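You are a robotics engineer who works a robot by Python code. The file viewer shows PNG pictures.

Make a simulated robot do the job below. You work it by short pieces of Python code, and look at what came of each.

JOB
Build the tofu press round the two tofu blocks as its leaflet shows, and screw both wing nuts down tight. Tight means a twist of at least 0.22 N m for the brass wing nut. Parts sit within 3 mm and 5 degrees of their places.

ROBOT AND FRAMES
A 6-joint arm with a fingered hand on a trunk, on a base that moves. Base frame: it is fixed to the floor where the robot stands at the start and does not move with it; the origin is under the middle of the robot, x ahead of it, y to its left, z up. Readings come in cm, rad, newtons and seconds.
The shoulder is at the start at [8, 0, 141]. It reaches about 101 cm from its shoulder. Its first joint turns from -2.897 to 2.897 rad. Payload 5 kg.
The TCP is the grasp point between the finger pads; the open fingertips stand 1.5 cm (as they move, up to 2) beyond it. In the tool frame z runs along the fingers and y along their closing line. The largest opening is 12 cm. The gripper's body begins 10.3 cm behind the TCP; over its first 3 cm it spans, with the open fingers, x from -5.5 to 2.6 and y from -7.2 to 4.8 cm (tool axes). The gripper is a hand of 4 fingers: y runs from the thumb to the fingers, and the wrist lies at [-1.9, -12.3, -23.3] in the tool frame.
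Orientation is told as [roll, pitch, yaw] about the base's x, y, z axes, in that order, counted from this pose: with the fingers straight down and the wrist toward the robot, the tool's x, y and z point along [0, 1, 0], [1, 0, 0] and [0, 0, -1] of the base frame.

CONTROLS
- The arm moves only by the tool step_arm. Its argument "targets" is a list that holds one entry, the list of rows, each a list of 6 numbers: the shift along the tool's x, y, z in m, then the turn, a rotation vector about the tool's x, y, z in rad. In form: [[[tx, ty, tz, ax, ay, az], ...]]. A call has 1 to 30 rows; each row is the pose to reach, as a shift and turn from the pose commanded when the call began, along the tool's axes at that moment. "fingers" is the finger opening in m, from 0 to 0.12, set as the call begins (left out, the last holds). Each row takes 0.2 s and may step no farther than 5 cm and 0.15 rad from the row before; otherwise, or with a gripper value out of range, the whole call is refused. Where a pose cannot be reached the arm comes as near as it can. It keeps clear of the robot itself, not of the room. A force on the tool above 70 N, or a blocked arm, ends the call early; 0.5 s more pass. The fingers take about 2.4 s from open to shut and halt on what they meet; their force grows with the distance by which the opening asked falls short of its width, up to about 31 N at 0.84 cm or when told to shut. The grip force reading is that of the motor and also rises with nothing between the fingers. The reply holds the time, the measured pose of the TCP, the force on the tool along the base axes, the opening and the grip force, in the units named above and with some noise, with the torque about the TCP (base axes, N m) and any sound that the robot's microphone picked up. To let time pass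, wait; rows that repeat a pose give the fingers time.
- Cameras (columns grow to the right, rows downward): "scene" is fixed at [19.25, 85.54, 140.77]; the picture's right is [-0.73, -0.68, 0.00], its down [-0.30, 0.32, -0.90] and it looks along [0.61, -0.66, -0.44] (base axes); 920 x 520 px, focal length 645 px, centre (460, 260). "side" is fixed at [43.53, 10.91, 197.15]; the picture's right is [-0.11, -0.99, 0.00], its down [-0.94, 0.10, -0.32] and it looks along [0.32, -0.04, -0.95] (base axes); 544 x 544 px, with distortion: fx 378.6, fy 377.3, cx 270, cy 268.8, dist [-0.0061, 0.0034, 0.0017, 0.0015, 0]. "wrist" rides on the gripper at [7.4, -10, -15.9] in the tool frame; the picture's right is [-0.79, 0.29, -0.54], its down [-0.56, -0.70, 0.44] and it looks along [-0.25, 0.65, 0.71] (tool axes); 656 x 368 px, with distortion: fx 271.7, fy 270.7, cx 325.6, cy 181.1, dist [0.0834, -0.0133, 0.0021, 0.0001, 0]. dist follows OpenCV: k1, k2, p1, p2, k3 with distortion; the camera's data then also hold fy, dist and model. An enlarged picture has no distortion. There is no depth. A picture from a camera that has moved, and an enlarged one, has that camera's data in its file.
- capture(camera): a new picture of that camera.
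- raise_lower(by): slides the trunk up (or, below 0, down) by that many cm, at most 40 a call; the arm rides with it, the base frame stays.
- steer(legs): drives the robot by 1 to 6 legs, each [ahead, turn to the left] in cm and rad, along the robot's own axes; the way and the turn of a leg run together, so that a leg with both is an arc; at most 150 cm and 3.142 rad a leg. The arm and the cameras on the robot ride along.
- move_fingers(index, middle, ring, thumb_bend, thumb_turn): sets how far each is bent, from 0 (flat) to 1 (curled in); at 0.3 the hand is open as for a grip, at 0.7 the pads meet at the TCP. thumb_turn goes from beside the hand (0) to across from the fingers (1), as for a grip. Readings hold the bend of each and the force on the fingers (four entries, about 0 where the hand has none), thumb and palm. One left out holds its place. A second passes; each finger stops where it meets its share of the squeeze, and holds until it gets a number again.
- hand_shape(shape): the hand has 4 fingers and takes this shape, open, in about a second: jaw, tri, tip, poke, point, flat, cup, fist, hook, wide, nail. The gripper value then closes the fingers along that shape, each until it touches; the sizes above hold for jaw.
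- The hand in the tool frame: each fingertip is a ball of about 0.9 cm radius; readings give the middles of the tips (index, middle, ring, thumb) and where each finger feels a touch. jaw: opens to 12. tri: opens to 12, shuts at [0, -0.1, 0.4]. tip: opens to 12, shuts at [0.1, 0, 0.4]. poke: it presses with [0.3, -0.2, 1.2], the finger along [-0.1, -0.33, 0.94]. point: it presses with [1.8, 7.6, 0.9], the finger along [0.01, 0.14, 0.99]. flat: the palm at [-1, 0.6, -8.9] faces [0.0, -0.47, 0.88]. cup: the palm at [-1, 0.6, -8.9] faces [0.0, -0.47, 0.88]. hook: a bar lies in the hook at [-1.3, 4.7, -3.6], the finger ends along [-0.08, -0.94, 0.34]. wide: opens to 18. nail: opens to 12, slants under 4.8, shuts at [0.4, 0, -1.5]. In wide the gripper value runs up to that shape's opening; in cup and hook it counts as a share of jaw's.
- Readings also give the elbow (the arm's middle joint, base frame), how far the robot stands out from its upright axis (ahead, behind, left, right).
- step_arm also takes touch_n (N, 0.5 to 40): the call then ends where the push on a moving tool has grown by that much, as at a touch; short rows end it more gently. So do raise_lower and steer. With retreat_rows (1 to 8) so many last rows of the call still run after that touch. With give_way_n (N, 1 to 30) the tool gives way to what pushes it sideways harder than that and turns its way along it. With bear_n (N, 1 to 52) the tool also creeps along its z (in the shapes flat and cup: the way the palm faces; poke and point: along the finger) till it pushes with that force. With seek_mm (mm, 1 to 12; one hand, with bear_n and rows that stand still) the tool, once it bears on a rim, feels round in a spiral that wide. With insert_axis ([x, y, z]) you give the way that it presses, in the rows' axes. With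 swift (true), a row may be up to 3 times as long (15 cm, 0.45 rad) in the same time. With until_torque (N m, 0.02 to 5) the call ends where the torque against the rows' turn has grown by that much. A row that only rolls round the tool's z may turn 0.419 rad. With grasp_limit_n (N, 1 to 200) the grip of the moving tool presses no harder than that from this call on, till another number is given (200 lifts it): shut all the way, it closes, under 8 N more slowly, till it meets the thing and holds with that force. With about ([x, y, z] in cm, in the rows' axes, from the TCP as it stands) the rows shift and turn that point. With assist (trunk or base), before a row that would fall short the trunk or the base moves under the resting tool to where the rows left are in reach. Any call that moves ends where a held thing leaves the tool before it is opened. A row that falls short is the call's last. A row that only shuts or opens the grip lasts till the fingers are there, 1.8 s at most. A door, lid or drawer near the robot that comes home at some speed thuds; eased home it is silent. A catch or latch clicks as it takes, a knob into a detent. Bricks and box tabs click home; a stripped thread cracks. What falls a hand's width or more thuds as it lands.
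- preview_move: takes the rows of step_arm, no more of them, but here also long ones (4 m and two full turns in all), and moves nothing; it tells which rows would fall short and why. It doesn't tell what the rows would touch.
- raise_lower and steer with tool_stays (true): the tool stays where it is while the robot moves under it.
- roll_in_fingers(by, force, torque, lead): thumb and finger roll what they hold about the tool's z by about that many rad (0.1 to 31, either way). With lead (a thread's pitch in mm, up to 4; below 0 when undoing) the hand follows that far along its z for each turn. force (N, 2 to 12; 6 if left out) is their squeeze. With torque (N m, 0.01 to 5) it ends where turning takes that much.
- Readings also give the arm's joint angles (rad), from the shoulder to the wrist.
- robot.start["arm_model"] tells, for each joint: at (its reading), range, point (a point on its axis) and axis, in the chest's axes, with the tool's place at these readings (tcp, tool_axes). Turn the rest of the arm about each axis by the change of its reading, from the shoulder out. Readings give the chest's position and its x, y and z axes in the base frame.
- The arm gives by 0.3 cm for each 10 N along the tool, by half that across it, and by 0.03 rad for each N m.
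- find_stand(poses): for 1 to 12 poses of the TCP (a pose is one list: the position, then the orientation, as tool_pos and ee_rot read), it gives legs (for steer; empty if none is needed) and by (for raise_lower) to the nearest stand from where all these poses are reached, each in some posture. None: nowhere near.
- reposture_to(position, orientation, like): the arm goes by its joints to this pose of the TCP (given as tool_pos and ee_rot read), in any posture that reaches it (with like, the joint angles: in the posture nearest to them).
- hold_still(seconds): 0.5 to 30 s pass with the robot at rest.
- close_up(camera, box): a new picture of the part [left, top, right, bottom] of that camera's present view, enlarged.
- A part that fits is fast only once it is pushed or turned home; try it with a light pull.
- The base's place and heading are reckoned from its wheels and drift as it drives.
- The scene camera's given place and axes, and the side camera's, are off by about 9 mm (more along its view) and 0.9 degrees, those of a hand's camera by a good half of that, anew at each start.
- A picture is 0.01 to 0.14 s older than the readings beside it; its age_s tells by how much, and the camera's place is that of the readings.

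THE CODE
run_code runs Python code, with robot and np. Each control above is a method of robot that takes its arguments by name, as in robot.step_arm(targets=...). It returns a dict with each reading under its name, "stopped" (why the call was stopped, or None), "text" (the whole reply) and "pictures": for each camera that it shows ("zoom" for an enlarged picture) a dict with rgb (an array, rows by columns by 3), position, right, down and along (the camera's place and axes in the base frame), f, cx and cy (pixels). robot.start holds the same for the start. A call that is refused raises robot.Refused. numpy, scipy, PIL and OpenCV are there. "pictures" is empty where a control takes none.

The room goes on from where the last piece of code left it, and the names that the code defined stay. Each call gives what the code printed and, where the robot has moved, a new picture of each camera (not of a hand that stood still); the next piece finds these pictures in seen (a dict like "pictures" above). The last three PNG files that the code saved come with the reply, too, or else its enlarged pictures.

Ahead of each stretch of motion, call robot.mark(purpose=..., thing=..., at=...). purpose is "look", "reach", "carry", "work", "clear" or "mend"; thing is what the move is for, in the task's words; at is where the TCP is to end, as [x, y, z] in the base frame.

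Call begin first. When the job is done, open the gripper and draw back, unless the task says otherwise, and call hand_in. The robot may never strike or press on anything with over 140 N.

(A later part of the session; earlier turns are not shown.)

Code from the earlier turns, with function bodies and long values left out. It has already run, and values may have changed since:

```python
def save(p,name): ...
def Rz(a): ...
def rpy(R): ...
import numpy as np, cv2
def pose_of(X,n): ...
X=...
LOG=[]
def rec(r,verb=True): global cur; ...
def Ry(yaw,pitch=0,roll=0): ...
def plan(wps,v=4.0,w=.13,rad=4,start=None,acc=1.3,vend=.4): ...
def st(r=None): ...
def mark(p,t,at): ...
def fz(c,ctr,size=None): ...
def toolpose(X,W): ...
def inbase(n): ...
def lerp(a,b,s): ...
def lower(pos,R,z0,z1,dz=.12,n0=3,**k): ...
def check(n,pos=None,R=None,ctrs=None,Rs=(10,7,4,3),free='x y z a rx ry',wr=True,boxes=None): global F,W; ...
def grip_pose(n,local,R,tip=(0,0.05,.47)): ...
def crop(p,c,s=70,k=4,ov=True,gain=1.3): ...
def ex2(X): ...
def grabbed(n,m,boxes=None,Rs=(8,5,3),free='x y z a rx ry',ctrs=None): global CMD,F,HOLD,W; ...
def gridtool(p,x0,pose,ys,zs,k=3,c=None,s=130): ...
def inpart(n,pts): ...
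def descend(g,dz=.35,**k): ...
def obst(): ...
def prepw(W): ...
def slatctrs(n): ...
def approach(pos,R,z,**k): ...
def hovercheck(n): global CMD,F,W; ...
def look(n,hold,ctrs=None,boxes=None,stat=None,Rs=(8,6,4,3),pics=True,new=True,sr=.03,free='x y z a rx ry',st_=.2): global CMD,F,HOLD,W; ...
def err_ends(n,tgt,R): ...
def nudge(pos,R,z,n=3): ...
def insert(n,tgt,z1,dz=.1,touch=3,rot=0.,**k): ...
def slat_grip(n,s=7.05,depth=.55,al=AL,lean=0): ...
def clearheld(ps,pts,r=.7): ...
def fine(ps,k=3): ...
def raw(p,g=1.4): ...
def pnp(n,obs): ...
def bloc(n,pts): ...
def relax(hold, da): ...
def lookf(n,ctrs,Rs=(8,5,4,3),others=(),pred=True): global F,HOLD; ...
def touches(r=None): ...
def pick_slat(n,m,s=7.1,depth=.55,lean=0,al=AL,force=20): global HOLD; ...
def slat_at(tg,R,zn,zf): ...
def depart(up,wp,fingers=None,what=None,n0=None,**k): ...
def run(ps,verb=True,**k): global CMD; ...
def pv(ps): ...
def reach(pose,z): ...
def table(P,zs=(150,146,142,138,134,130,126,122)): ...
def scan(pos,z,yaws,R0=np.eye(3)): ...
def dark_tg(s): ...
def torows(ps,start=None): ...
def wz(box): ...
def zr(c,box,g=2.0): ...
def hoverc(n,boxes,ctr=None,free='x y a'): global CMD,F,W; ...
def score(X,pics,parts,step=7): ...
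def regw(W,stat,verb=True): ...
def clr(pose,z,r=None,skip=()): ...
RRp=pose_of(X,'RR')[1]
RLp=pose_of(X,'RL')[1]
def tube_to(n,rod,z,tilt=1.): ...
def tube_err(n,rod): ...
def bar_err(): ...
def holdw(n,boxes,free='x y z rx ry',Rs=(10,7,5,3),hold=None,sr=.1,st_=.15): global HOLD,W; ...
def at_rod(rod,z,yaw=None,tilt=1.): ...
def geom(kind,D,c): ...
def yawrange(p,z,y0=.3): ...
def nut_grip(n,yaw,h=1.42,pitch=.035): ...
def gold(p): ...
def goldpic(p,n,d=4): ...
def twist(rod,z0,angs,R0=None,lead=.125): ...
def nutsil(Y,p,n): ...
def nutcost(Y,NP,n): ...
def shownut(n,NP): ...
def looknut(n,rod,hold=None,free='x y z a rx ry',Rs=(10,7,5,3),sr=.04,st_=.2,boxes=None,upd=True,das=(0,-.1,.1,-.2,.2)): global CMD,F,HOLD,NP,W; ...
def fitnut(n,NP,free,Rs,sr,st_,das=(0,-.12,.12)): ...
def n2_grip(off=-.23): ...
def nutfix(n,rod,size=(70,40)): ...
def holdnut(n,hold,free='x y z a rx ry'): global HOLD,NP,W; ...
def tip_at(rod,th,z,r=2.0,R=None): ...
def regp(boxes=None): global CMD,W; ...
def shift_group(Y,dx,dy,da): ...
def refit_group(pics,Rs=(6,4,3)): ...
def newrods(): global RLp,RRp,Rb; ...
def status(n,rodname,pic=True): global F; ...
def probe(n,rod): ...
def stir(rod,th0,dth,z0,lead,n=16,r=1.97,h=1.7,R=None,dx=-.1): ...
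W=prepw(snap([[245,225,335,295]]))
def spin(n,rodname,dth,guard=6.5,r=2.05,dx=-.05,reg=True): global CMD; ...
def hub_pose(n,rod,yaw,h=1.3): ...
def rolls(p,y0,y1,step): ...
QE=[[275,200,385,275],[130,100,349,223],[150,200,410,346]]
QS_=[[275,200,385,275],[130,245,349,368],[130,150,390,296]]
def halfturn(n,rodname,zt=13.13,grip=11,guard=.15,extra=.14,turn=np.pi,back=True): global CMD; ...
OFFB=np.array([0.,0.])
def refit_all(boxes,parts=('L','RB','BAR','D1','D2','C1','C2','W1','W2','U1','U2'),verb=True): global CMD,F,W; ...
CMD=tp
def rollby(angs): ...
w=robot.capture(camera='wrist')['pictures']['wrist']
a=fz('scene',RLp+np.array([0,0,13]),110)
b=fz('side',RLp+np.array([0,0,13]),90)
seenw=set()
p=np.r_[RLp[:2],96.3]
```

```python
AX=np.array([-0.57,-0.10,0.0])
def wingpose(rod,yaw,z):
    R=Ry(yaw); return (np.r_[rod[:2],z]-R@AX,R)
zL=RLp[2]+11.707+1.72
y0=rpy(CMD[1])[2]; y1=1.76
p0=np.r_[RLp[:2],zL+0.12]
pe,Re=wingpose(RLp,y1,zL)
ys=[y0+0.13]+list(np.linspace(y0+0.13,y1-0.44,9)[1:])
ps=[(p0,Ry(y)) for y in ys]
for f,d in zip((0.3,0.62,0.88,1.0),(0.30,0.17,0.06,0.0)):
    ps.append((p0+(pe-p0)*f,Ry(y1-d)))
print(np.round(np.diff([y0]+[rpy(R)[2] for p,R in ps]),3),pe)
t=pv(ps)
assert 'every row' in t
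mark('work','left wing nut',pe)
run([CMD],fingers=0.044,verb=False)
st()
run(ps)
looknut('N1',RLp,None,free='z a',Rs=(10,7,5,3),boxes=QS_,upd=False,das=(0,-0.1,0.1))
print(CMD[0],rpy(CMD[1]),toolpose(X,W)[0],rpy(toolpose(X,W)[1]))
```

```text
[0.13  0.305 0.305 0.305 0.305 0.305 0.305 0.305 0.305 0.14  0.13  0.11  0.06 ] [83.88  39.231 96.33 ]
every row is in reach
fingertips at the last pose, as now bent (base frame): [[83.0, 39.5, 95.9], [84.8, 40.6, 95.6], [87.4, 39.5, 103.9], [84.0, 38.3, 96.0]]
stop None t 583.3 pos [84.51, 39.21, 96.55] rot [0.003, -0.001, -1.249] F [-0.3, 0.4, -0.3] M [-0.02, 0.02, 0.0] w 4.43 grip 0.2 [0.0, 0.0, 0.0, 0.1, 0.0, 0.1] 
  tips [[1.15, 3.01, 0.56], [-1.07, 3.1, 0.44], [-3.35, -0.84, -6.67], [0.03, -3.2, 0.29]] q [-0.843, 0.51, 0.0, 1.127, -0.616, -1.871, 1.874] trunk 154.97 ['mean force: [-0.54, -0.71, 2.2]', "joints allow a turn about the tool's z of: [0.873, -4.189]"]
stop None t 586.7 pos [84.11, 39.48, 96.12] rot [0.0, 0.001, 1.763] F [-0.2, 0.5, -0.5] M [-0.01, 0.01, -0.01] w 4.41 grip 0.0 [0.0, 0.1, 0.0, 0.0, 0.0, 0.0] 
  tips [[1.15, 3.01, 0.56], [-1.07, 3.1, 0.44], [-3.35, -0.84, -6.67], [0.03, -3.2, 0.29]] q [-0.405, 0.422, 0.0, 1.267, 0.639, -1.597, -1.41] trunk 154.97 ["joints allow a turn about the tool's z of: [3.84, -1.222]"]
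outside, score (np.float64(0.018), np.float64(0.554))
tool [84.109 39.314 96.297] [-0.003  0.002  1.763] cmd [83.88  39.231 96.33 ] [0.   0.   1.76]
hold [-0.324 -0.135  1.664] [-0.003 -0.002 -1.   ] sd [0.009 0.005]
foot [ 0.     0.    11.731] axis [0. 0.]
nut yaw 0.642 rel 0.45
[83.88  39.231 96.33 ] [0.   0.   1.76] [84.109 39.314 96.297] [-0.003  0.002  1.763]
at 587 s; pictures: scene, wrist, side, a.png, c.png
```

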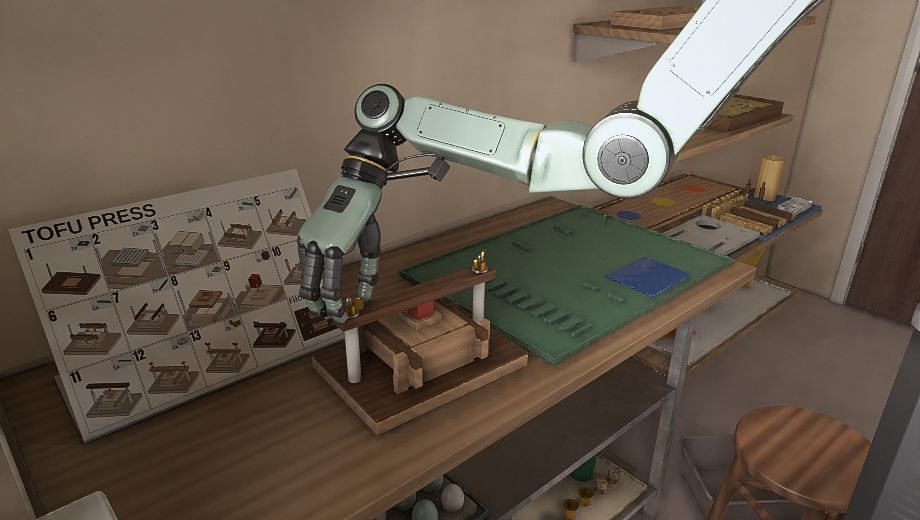

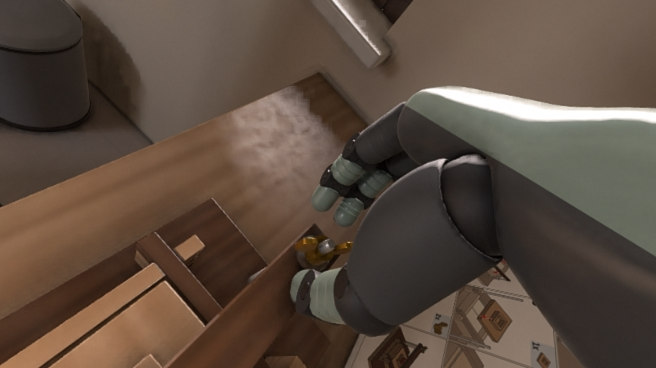

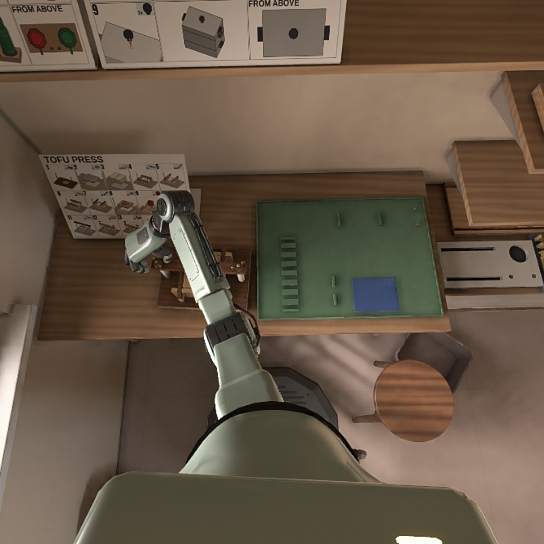

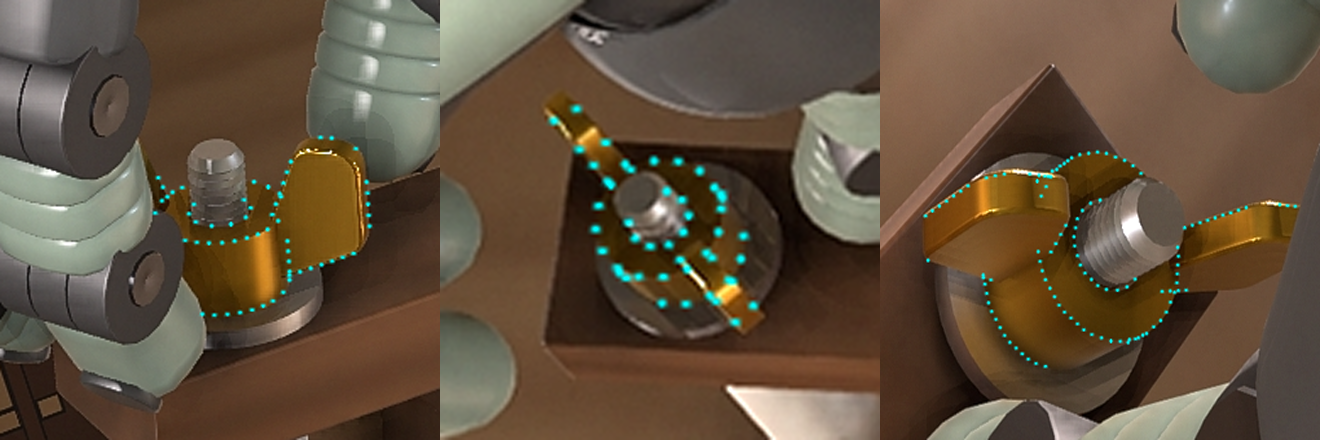

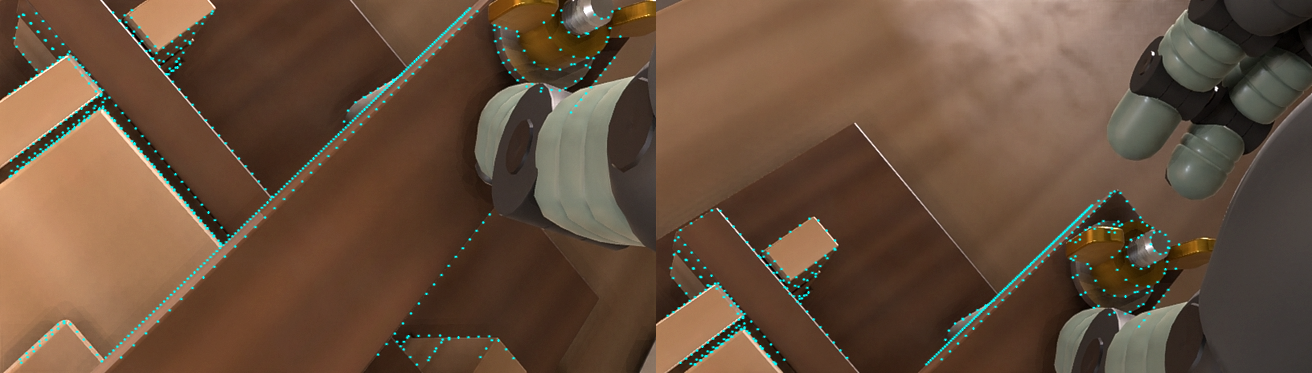

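```python
CMD=toolpose(X,W)
def wingrows(rod,z,ys,blend=3):
    p0,R0_=CMD; y0=rpy(R0_)[2]
    e=p0-wingpose(rod,y0,z)[0]
    out=[]
    for i,y in enumerate(ys):
        p,R=wingpose(rod,y,z)
        out.append((p+e*max(0,1-(i+1)/blend),R))
    return out
ys=[1.74,1.69,1.62,1.55,1.50]+list(1.50-0.04*np.arange(1,26))
ps=wingrows(RLp,zL,ys)
assert 'every row' in pv(ps)
mark('work','left wing nut',ps[-1][0])
run(ps,fingers=0.015,until_torque=0.2,grasp_limit_n=25)
print(cur['text'])
```

```text
every row is in reach
fingertips at the last pose, as now bent (base frame): [[86.5, 42.3, 95.7], [87.5, 40.3, 95.7], [85.2, 36.5, 102.8], [81.5, 38.3, 96.0]]
stop stopped in row 8: the torque grew by the amount asked; the commanded pose is now the measured one t 589.1 pos [83.86, 39.29, 96.25] rot [0.003, -0.003, 1.41] F [1.8, -1.5, 0.6] M [0.0, -0.02, 0.16] w 1.67 grip 7.6 [0.0, 5.8, 0.1, 0.1, 7.4, 0.1] 
  tips [[1.05, 1.07, 0.35], [-1.14, 1.71, 0.36], [-3.32, -0.59, -7.72], [-0.21, -1.81, 0.28]] q [-0.414, 0.3, 0.0, 1.449, 0.576, -1.443, -1.082] trunk 154.97 ['touch: [-, [-1.58, 1.2, 0.41], -, [0.35, -1.17, 0.33]]', "joints allow a turn about the tool's z of: [3.665, -1.571]", 'stopped in row 8: the torque grew by the amount asked; the commanded pose is now the measured one']
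t: 589.1
tool_pos: [83.86, 39.29, 96.25]
ee_rot: [0.003, -0.003, 1.41]
contact_force: [1.8, -1.5, 0.6]
moment: [0.0, -0.02, 0.16]
gripper_width: 1.67
finger_force: 7.6
shape: tri
bend: [0.7, 0.65, 1.0, 0.64, 1.0]
finger forces: [0.0, 5.8, 0.1, 0.1, 7.4, 0.1]
fingertips: [[1.05, 1.07, 0.35], [-1.14, 1.71, 0.36], [-3.32, -0.59, -7.72], [-0.21, -1.81, 0.28]]
touch: [-, [-1.58, 1.2, 0.41], -, [0.35, -1.17, 0.33]]
joint angles: [-0.414, 0.3, 0.0, 1.449, 0.576, -1.443, -1.082]
elbow: [51.52, 16.07, 117.13]
joints allow a turn about the tool's z of: [3.665, -1.571]
trunk travel left (down, up): [-82.9, 1.1]
robot x, y, heading: [28.63, 12.05, -0.097]
stands out: [59.2, 29.6, 38.9, 33.8]
chest position: [28.44, 12.16, 154.97]
chest axes: [[0.9949, -0.1004, -0.0001], [0.1004, 0.9949, 0.0], [0.0001, 0.0, 1.0]]
stopped in row 8: the torque grew by the amount asked; the commanded pose is now the measured one
at 589 s; pictures: scene, wrist, side
```

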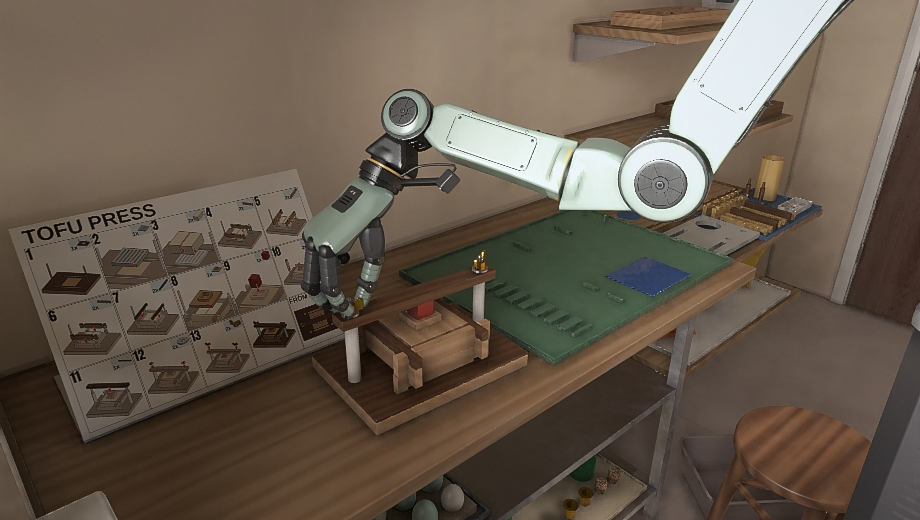

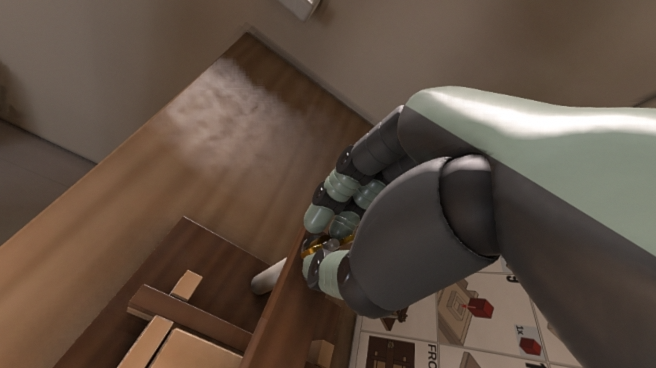

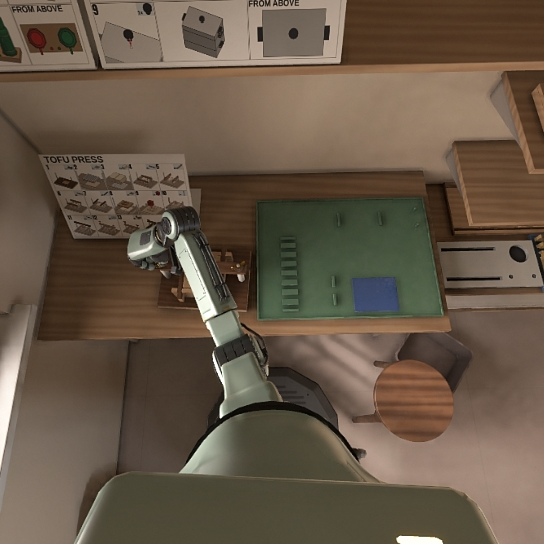

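```python
nutfix('N1',RLp)
def about_rows(angs,ax=AX):
    p0,R0_=CMD; c=p0+R0_@ax
    out=[]
    for a in angs:
        R=Rz(-a)@R0_
        out.append((c-R@ax,R))
    return out
ps=about_rows(0.015*np.arange(1,31))
mark('work','left wing nut',ps[-1][0])
run(ps,until_torque=0.18)
print([l for l in cur['text'].split('\n') if 'sound' in l or 'heard' in l or 'mean' in l])
nutfix('N1',RLp)
a=fz('scene',RLp+np.array([0,0,13]),110)
save(raw(a),'b.png')
```

```text
outside, score (np.float64(0.003), np.float64(0.556))
N1 foot [ 0.007  0.005 11.713] yaw 0.612 sd [0.022 0.021 0.024 0.026]
stop None t 598.8 pos [84.08, 39.58, 96.18] rot [0.006, -0.003, 0.967] F [-0.7, -0.8, 2.1] M [0.03, 0.05, 0.31] w 1.69 grip 9.1 [0.1, 8.9, 0.0, 0.1, 9.4, 0.1] 
  tips [[1.16, 1.32, 0.38], [-1.03, 1.84, 0.52], [-3.34, -0.68, -7.28], [-0.43, -2.01, 0.33]] q [-0.48, 0.19, 0.0, 1.604, 0.365, -1.253, -0.604] trunk 154.97 ['touch: [-, [-1.57, 1.4, 0.48], -, [0.24, -1.47, 0.27]]', "joints allow a turn about the tool's z of: [3.142, -1.92]"]
[]
outside, score (np.float64(0.004), np.float64(0.579))
N1 foot [-0.003 -0.004 11.701] yaw 0.303 sd [0.025 0.02  0.021 0.016]
at 599 s; pictures: scene, wrist, side, b.png
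```

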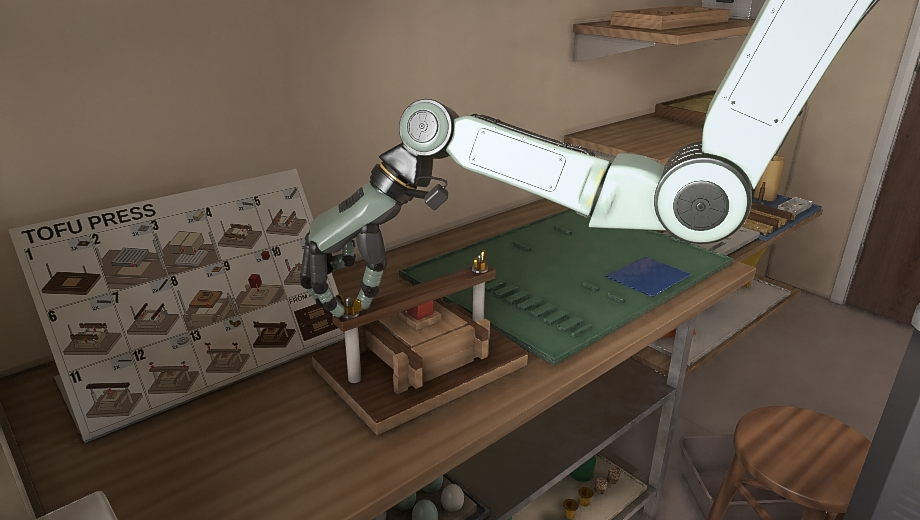

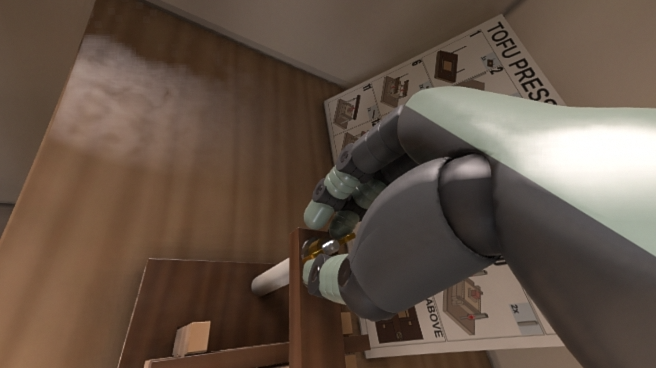

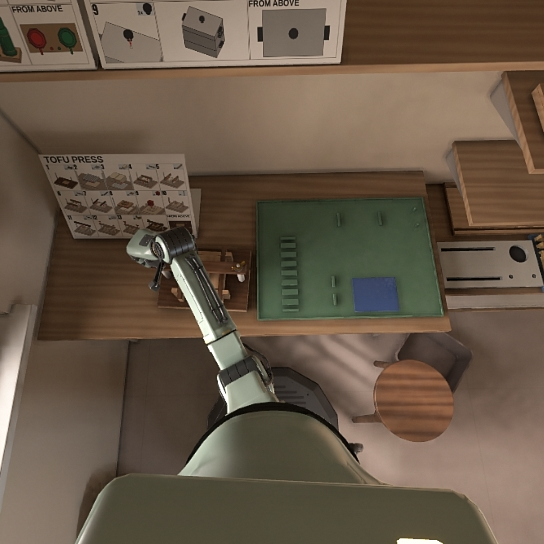

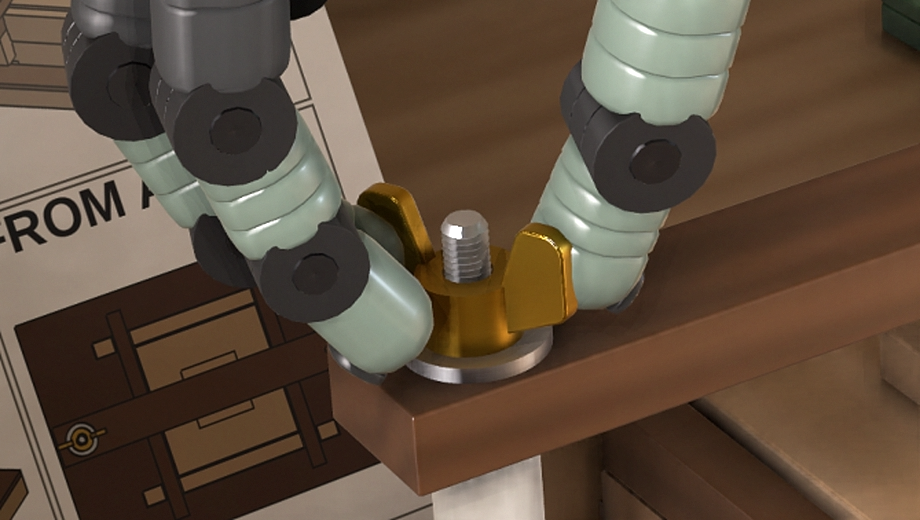

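```python
nutfix('N2',RRp)
zR=RRp[2]+11.705+1.72
yR=((X['N2.a']-np.pi/2-0.757+0.26)+np.pi/2)%np.pi-np.pi/2
print('start yaw',yR)
pR,RR_=wingpose(RRp,yR,zR)
pc,Rc=CMD; yc=rpy(Rc)[2]
wps=[(pc+np.array([0,0,5.0]),Ry(yc)),(pR+np.array([0,0,5.0]),RR_),(pR,RR_)]
ps=plan(wps,v=3.5,w=0.13,rad=2.0)
for p,R in ps: print(np.round(p,2),round(rpy(R)[2],2))
t=pv(ps)
t2=pv(ps+[wingpose(RRp,y,zR) for y in np.linspace(yR,-1.6,8)[1:]])
```

```text
outside, score (np.float64(0.022), np.float64(0.666))
N2 foot [ 0.006  0.004 11.693] yaw 1.923 sd [0.018 0.019 0.021 0.012]
start yaw -0.1445831014464911
[83.86 39.39 97.31] 0.96
[83.86 39.36 99.67] 0.96
[ 83.56  37.2  101.19] 0.85
[ 83.19  34.58 101.21] 0.73
[ 82.83  31.96 101.22] 0.6
[ 82.46  29.34 101.24] 0.48
[ 82.1   26.72 101.26] 0.35
[ 81.73  24.1  101.28] 0.22
[ 81.37  21.48 101.3 ] 0.1
[ 81.01  18.88 101.31] -0.03
[ 80.71  16.74 100.49] -0.13
[80.67 16.49 98.39] -0.14
[80.67 16.49 96.99] -0.14
[80.67 16.49 96.33] -0.14
every row is in reach
fingertips at the last pose, as now bent (base frame): [[82.2, 17.6, 96.0], [82.3, 15.3, 95.9], [79.5, 13.5, 103.7], [78.7, 16.6, 96.1]]
every row is in reach
fingertips at the last pose, as now bent (base frame): [[82.2, 14.7, 96.0], [80.0, 14.2, 95.9], [77.8, 16.8, 103.7], [80.8, 18.0, 96.1]]
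at 599 s; pictures: scene, wrist, side, 1896_zoom.png, 1897_zoom.png
```

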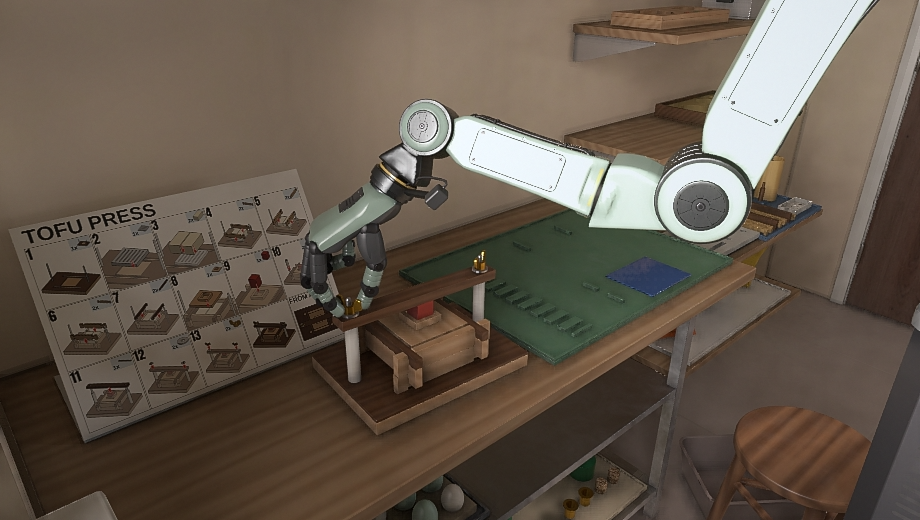

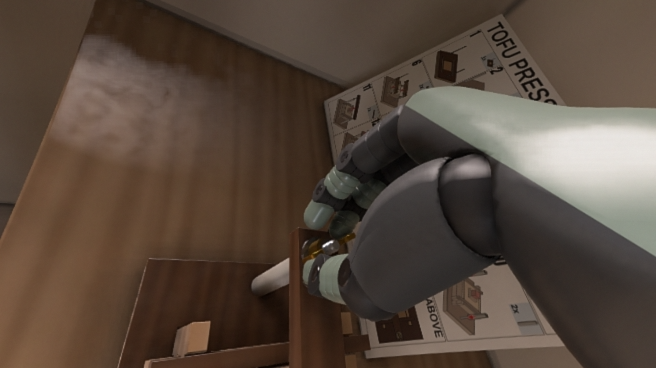

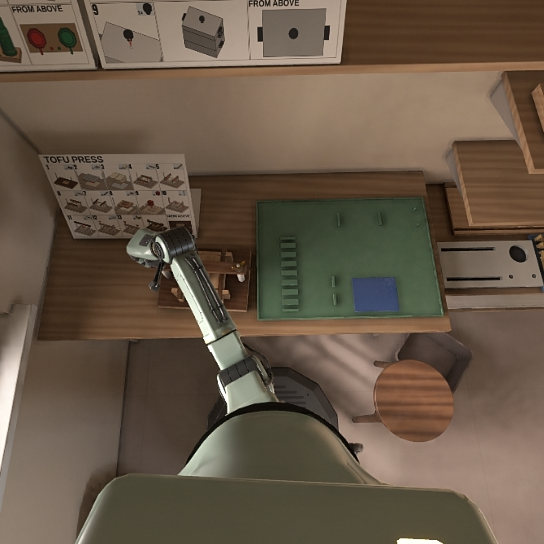

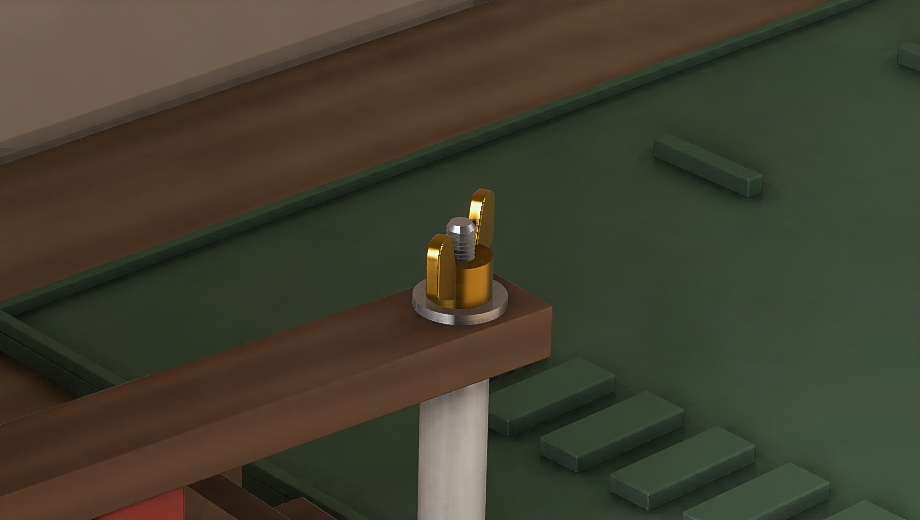

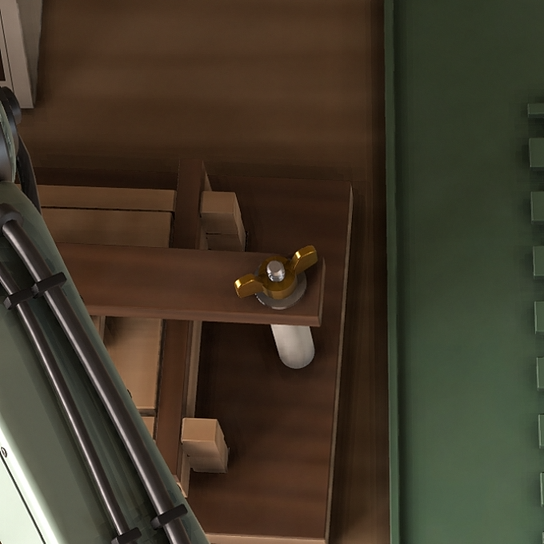

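```python
mark('clear','left wing nut',pc)
run([CMD],fingers=0.038,verb=False); st()
mark('reach','right wing nut',pR)
run(ps)
nutfix('N1',RLp)
looknut('N2',RRp,None,free='z a',Rs=(10,7,5,3),boxes=None,upd=False,das=(0,-0.1,0.1))
print(CMD[0],rpy(CMD[1]),toolpose(X,W)[0],rpy(toolpose(X,W)[1]))
```

```text
stop None t 600.3 pos [83.96, 39.61, 96.1] rot [0.006, -0.003, 0.958] F [0.6, -0.5, 0.3] M [-0.03, -0.01, 0.03] w 3.88 grip 0.0 [0.1, 0.0, 0.1, 0.0, 0.0, 0.1] 
  tips [[1.12, 2.81, 0.51], [-1.09, 2.77, 0.48], [-3.31, -0.83, -6.61], [-0.03, -3.03, 0.29]] q [-0.482, 0.188, 0.0, 1.604, 0.36, -1.248, -0.595] trunk 154.97 ['mean force: [-0.5, 0.14, 0.97]', "joints allow a turn about the tool's z of: [3.142, -1.92]"]
stop None t 603.6 pos [80.8, 16.66, 96.32] rot [-0.001, 0.0, -0.151] F [-0.2, -0.2, -0.1] M [0.0, -0.02, -0.03] w 3.88 grip 0.0 [0.0, 0.0, 0.0, 0.0, 0.0, 0.0] 
  tips [[1.12, 2.81, 0.51], [-1.09, 2.77, 0.48], [-3.31, -0.83, -6.61], [0.05, -2.88, 0.32]] q [-0.264, -0.129, 0.0, 1.974, -0.201, -1.232, 0.319] trunk 154.97 ["joints allow a turn about the tool's z of: [1.396, -2.094]"]
outside, score (np.float64(0.01), np.float64(0.562))
N1 foot [ 0.005 -0.002 11.715] yaw 0.324 sd [0.019 0.014 0.017 0.009]
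outside, score (np.float64(0.008), np.float64(0.533))
tool [80.734 16.718 96.409] [-0.003  0.    -0.151] cmd [80.673 16.493 96.328] [ 0.     0.    -0.145]
hold [-0.791 -0.117  1.747] [-0.003 -0.    -1.   ] sd [0.01  0.005]
foot [ 0.006  0.004 11.762] axis [0. 0.]
nut yaw 20.775 rel 0.505
[80.673 16.493 96.328] [ 0.     0.    -0.145] [80.734 16.718 96.409] [-0.003  0.    -0.151]
at 604 s; pictures: scene, wrist, side, a.png, c.png
```

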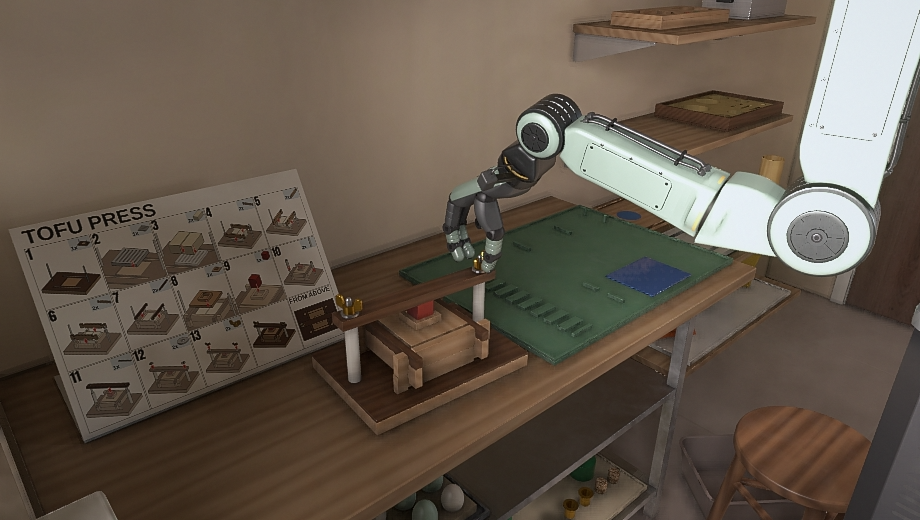

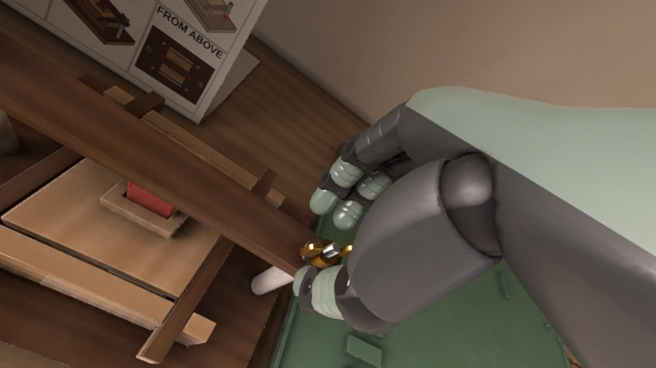

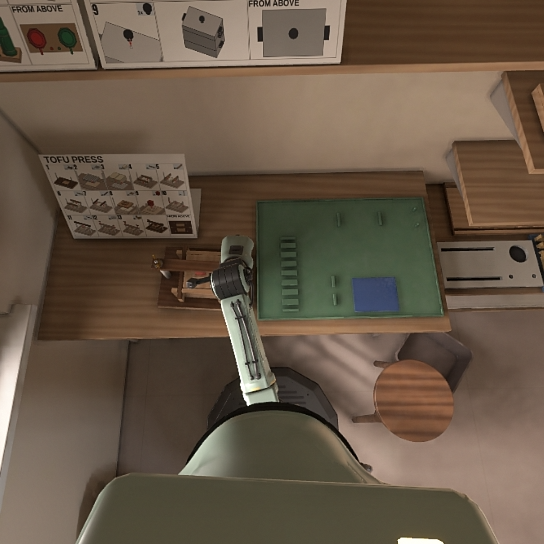

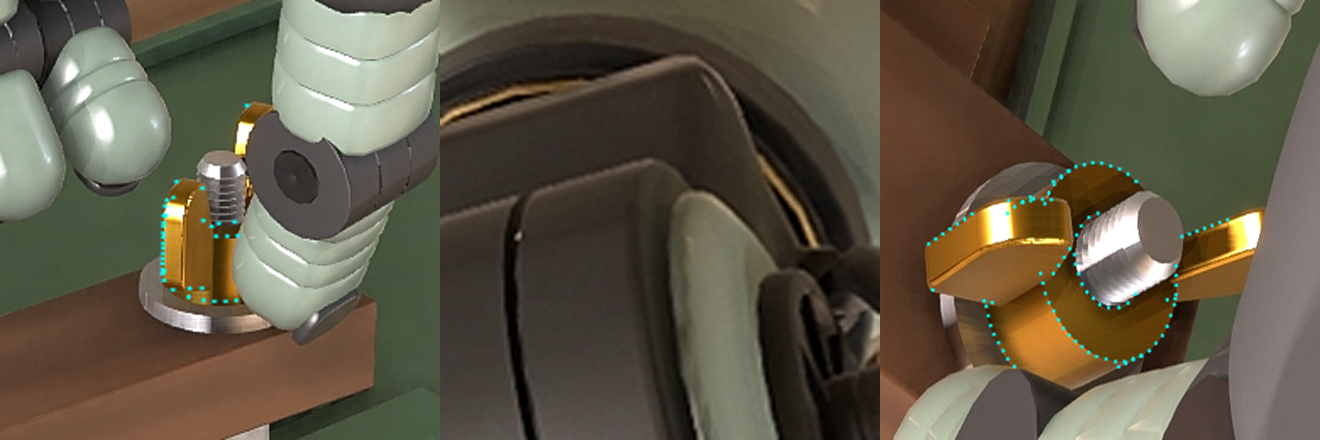

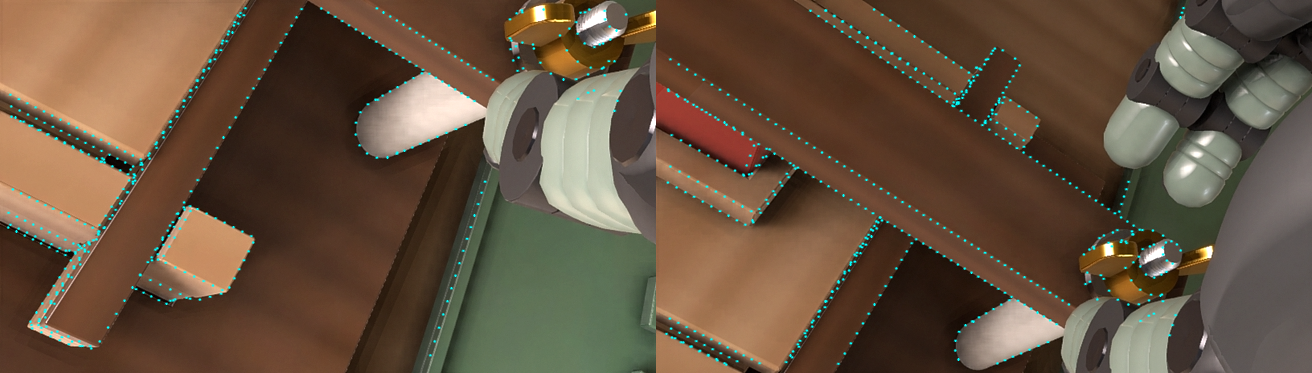

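```python
CMD=toolpose(X,W)
ys=[-0.175,-0.225,-0.29,-0.355,-0.41]+list(-0.41-0.044*np.arange(1,23))+[-1.415,-1.445,-1.465]
ps=wingrows(RRp,zR,ys)
assert 'every row' in pv(ps)
mark('work','right wing nut',ps[-1][0])
run(ps,fingers=0.015,until_torque=0.32,grasp_limit_n=25)
nutfix('N2',RRp)
a=fz('scene',RRp+np.array([0,0,13]),110)
save(raw(a),'b.png')
```

```text
every row is in reach
fingertips at the last pose, as now bent (base frame): [[82.5, 13.2, 95.8], [80.3, 13.0, 95.8], [77.7, 16.3, 102.9], [80.7, 18.7, 96.0]]
stop stopped in row 25: the torque grew by the amount asked; the commanded pose is now the measured one t 610.4 pos [81.18, 16.16, 96.34] rot [0.003, -0.003, -1.178] F [1.7, -0.6, 0.6] M [0.01, -0.03, 0.27] w 1.62 grip 2.0 [0.0, 7.5, 0.0, 0.0, 6.4, 0.0] 
  tips [[1.14, 1.41, 0.48], [-1.12, 1.75, 0.53], [-3.3, -0.75, -6.96], [-0.53, -2.14, 0.27]] q [-0.48, 0.086, 0.0, 1.742, -0.661, -1.765, 1.405] trunk 154.97 ['touch: [-, [-1.64, 1.48, 0.64], -, [0.17, -1.74, 0.25]]', "joints allow a turn about the tool's z of: [0.349, -3.142]", 'stopped in row 25: the torque grew by the amount asked; the commanded pose is now the measured one']
outside, score (np.float64(0.0), np.float64(0.817))
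N2 foot [ 0.003  0.002 11.693] yaw 1.339 sd [0.023 0.025 0.024 0.021]
at 610 s; pictures: scene, wrist, side, b.png
```

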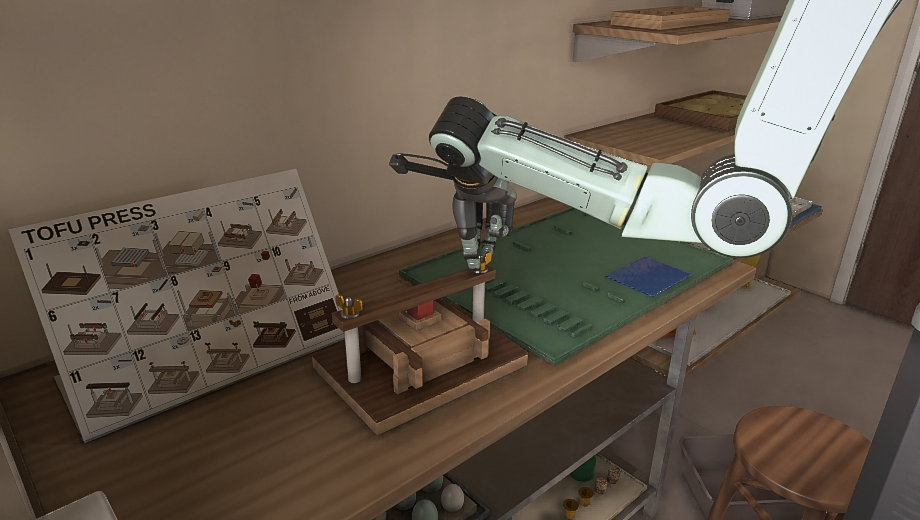

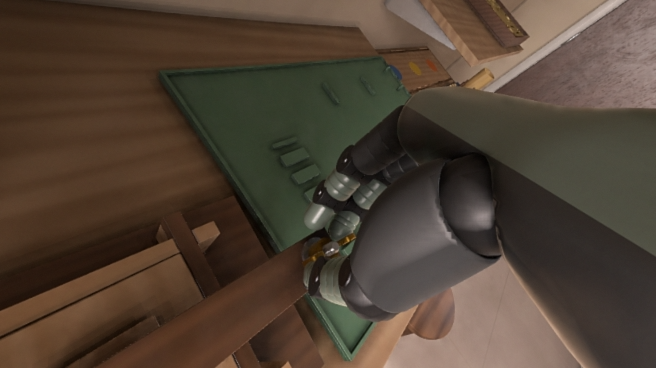

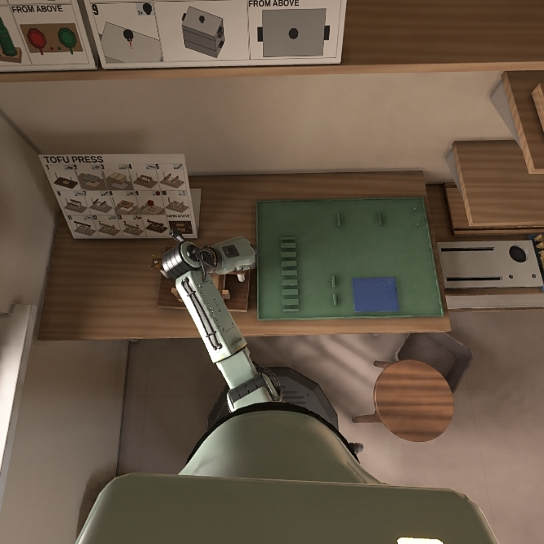

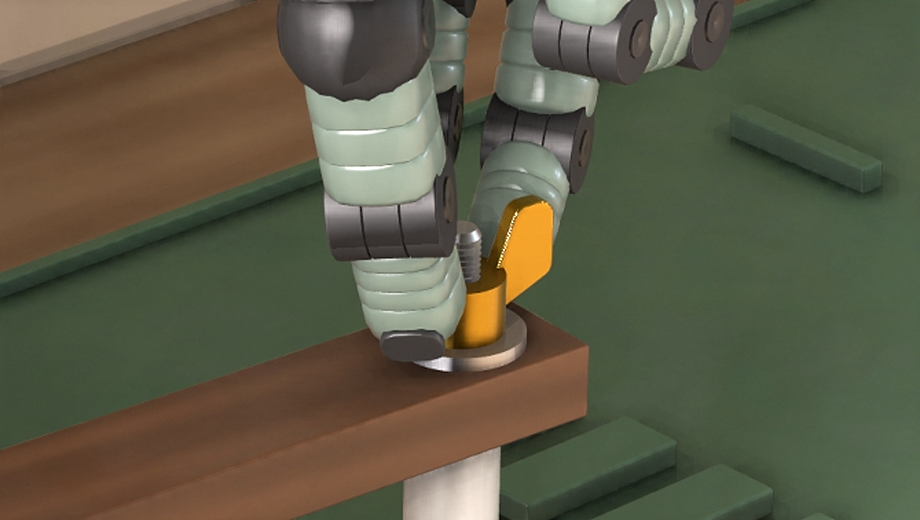

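```python
ps=about_rows(0.015*np.arange(1,9))
assert 'every row' in pv(ps)
mark('work','right wing nut',ps[-1][0])
run(ps,until_torque=0.10)
nutfix('N2',RRp)
```

```text
every row is in reach
fingertips at the last pose, as now bent (base frame): [[82.6, 14.9, 95.9], [80.6, 14.0, 95.8], [77.8, 15.9, 103.4], [80.1, 18.0, 96.1]]
stop stopped in row 3: the torque grew by the amount asked; the commanded pose is now the measured one t 611.5 pos [81.18, 16.18, 96.37] rot [0.004, -0.002, -1.191] F [-0.8, 0.0, 0.2] M [0.02, -0.01, 0.32] w 1.58 grip 4.0 [0.0, 9.3, 0.0, 0.0, 9.2, 0.0] 
  tips [[1.07, 1.17, 0.46], [-1.12, 1.91, 0.54], [-3.34, -0.7, -7.41], [-0.5, -2.11, 0.39]] q [-0.482, 0.089, 0.0, 1.737, -0.663, -1.772, 1.419] trunk 154.97 ['touch: [-, [-1.61, 1.53, 0.57], -, [0.17, -1.68, 0.38]]', "joints allow a turn about the tool's z of: [0.349, -3.142]", 'stopped in row 3: the torque grew by the amount asked; the commanded pose is now the measured one']
outside, score (np.float64(0.0), np.float64(0.824))
N2 foot [ 0.002  0.002 11.693] yaw 1.339 sd [0.023 0.025 0.024 0.021]
at 611 s; pictures: scene, wrist, side, 1922_zoom.png, 1923_zoom.png
```

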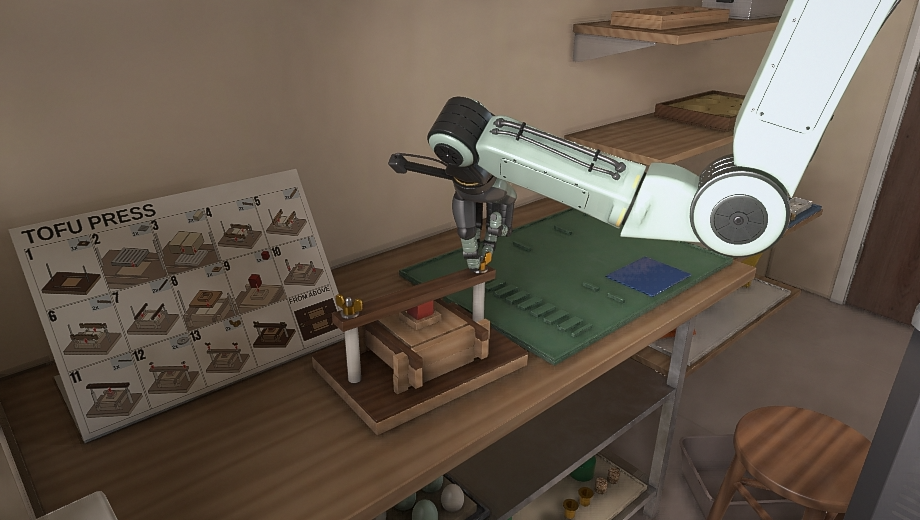

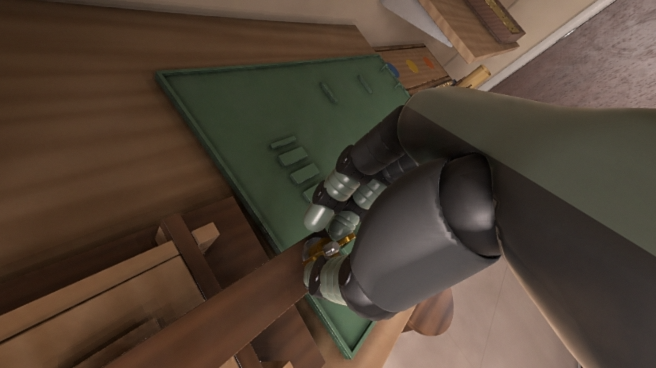

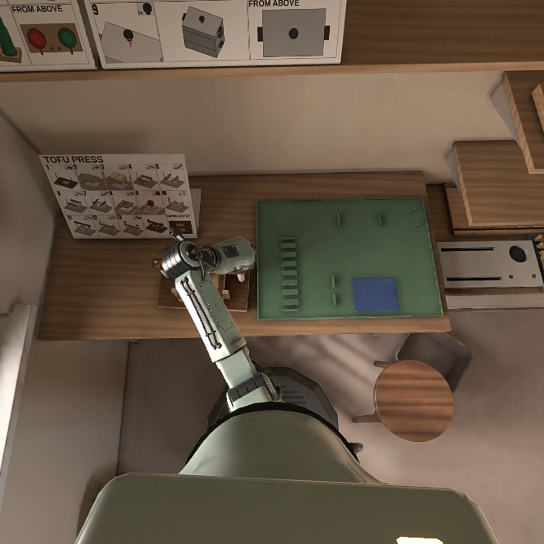

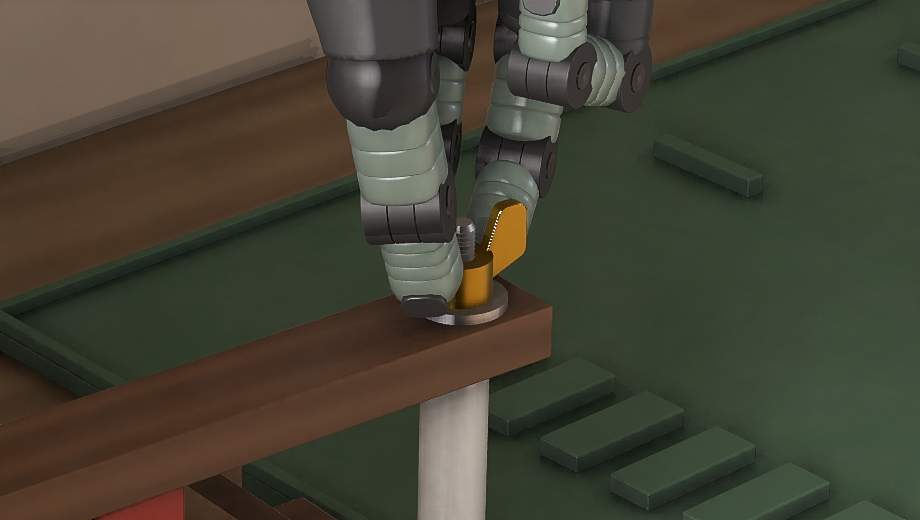

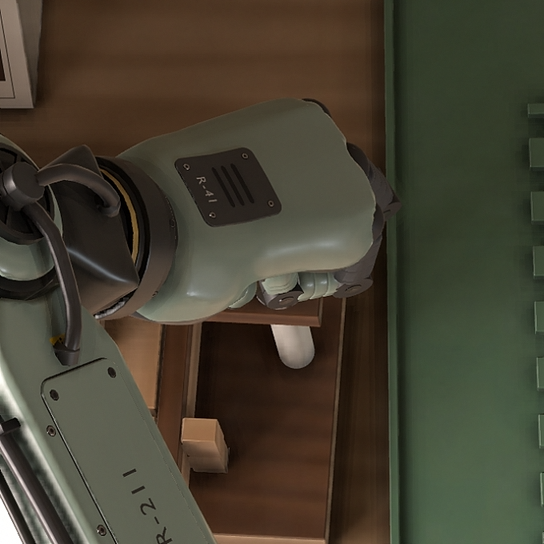

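```python
pc,Rc=CMD; yc=rpy(Rc)[2]
pend=np.array([81.0,0.0,114.0])
wps=[(pc+np.array([0,0,8.0]),Ry(yc)),(pend,Ry(-0.95))]
ps=plan(wps,v=3.5,w=0.13,rad=3.0)
for p,R in ps: print(np.round(p,2),round(rpy(R)[2],2))
assert 'every row' in pv(ps)
mark('clear','right wing nut',pend)
run([CMD],fingers=0.04,verb=False); st()
run(ps,fingers=0.08)
nutfix('N1',RLp); nutfix('N2',RRp)
a=fz('scene',(RLp+RRp)/2+np.array([0,0,6]),260)
b=fz('side',(RLp+RRp)/2+np.array([0,0,6]),130)
save(raw(a),'a.png'); save(raw(b),'b.png')
```

```text
[81.18 16.1  97.4 ] -1.19
[81.18 16.1  99.58] -1.19
[ 81.17  15.94 102.74] -1.19
[ 81.16  14.19 105.44] -1.16
[ 81.12  11.4  107.17] -1.12
[ 81.09   8.58 108.86] -1.08
[ 81.06   5.79 110.53] -1.04
[ 81.04   3.46 111.93] -1.0
[ 81.02   1.72 112.97] -0.98
[ 81.01   0.56 113.66] -0.96
[ 81.   0. 114.] -0.95
every row is in reach
fingertips at the last pose, as now bent (base frame): [[82.5, -0.4, 113.6], [81.1, -2.2, 113.4], [77.9, -1.5, 121.4], [79.3, 1.4, 113.6]]
stop None t 613.0 pos [81.18, 16.17, 96.36] rot [0.003, -0.001, -1.201] F [0.3, -0.8, 0.2] M [-0.03, 0.0, 0.02] w 4.05 grip 0.1 [0.0, 0.0, 0.1, 0.1, 0.0, 0.0] 
  tips [[1.09, 2.89, 0.56], [-1.18, 3.0, 0.54], [-3.27, -0.91, -6.56], [-0.04, -2.99, 0.41]] q [-0.482, 0.093, 0.0, 1.733, -0.665, -1.778, 1.426] trunk 154.97 ['mean force: [0.08, 0.18, 0.25]', "joints allow a turn about the tool's z of: [0.349, -3.142]"]
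stop None t 615.7 pos [81.06, -0.01, 113.88] rot [-0.001, 0.003, -0.963] F [-1.0, 0.3, -0.2] M [0.0, -0.01, 0.0] w 7.87 grip 0.1 [0.0, 0.1, 0.0, 0.1, 0.0, 0.0] 
  tips [[1.08, 4.92, 0.56], [-1.11, 4.91, 0.45], [-3.27, -0.91, -6.56], [0.04, -5.02, 0.4]] q [-0.031, 0.152, 0.0, 2.232, -0.517, -1.901, 0.599] trunk 154.97 ["joints allow a turn about the tool's z of: [0.175, -1.745]"]
outside, score (np.float64(0.009), np.float64(0.581))
N1 foot [ 0.006 -0.003 11.716] yaw 0.325 sd [0.019 0.014 0.017 0.009]
outside, score (np.float64(0.008), np.float64(0.665))
N2 foot [ 0.003  0.003 11.713] yaw 1.353 sd [0.017 0.019 0.018 0.011]
at 616 s; pictures: scene, wrist, side, a.png, b.png
```

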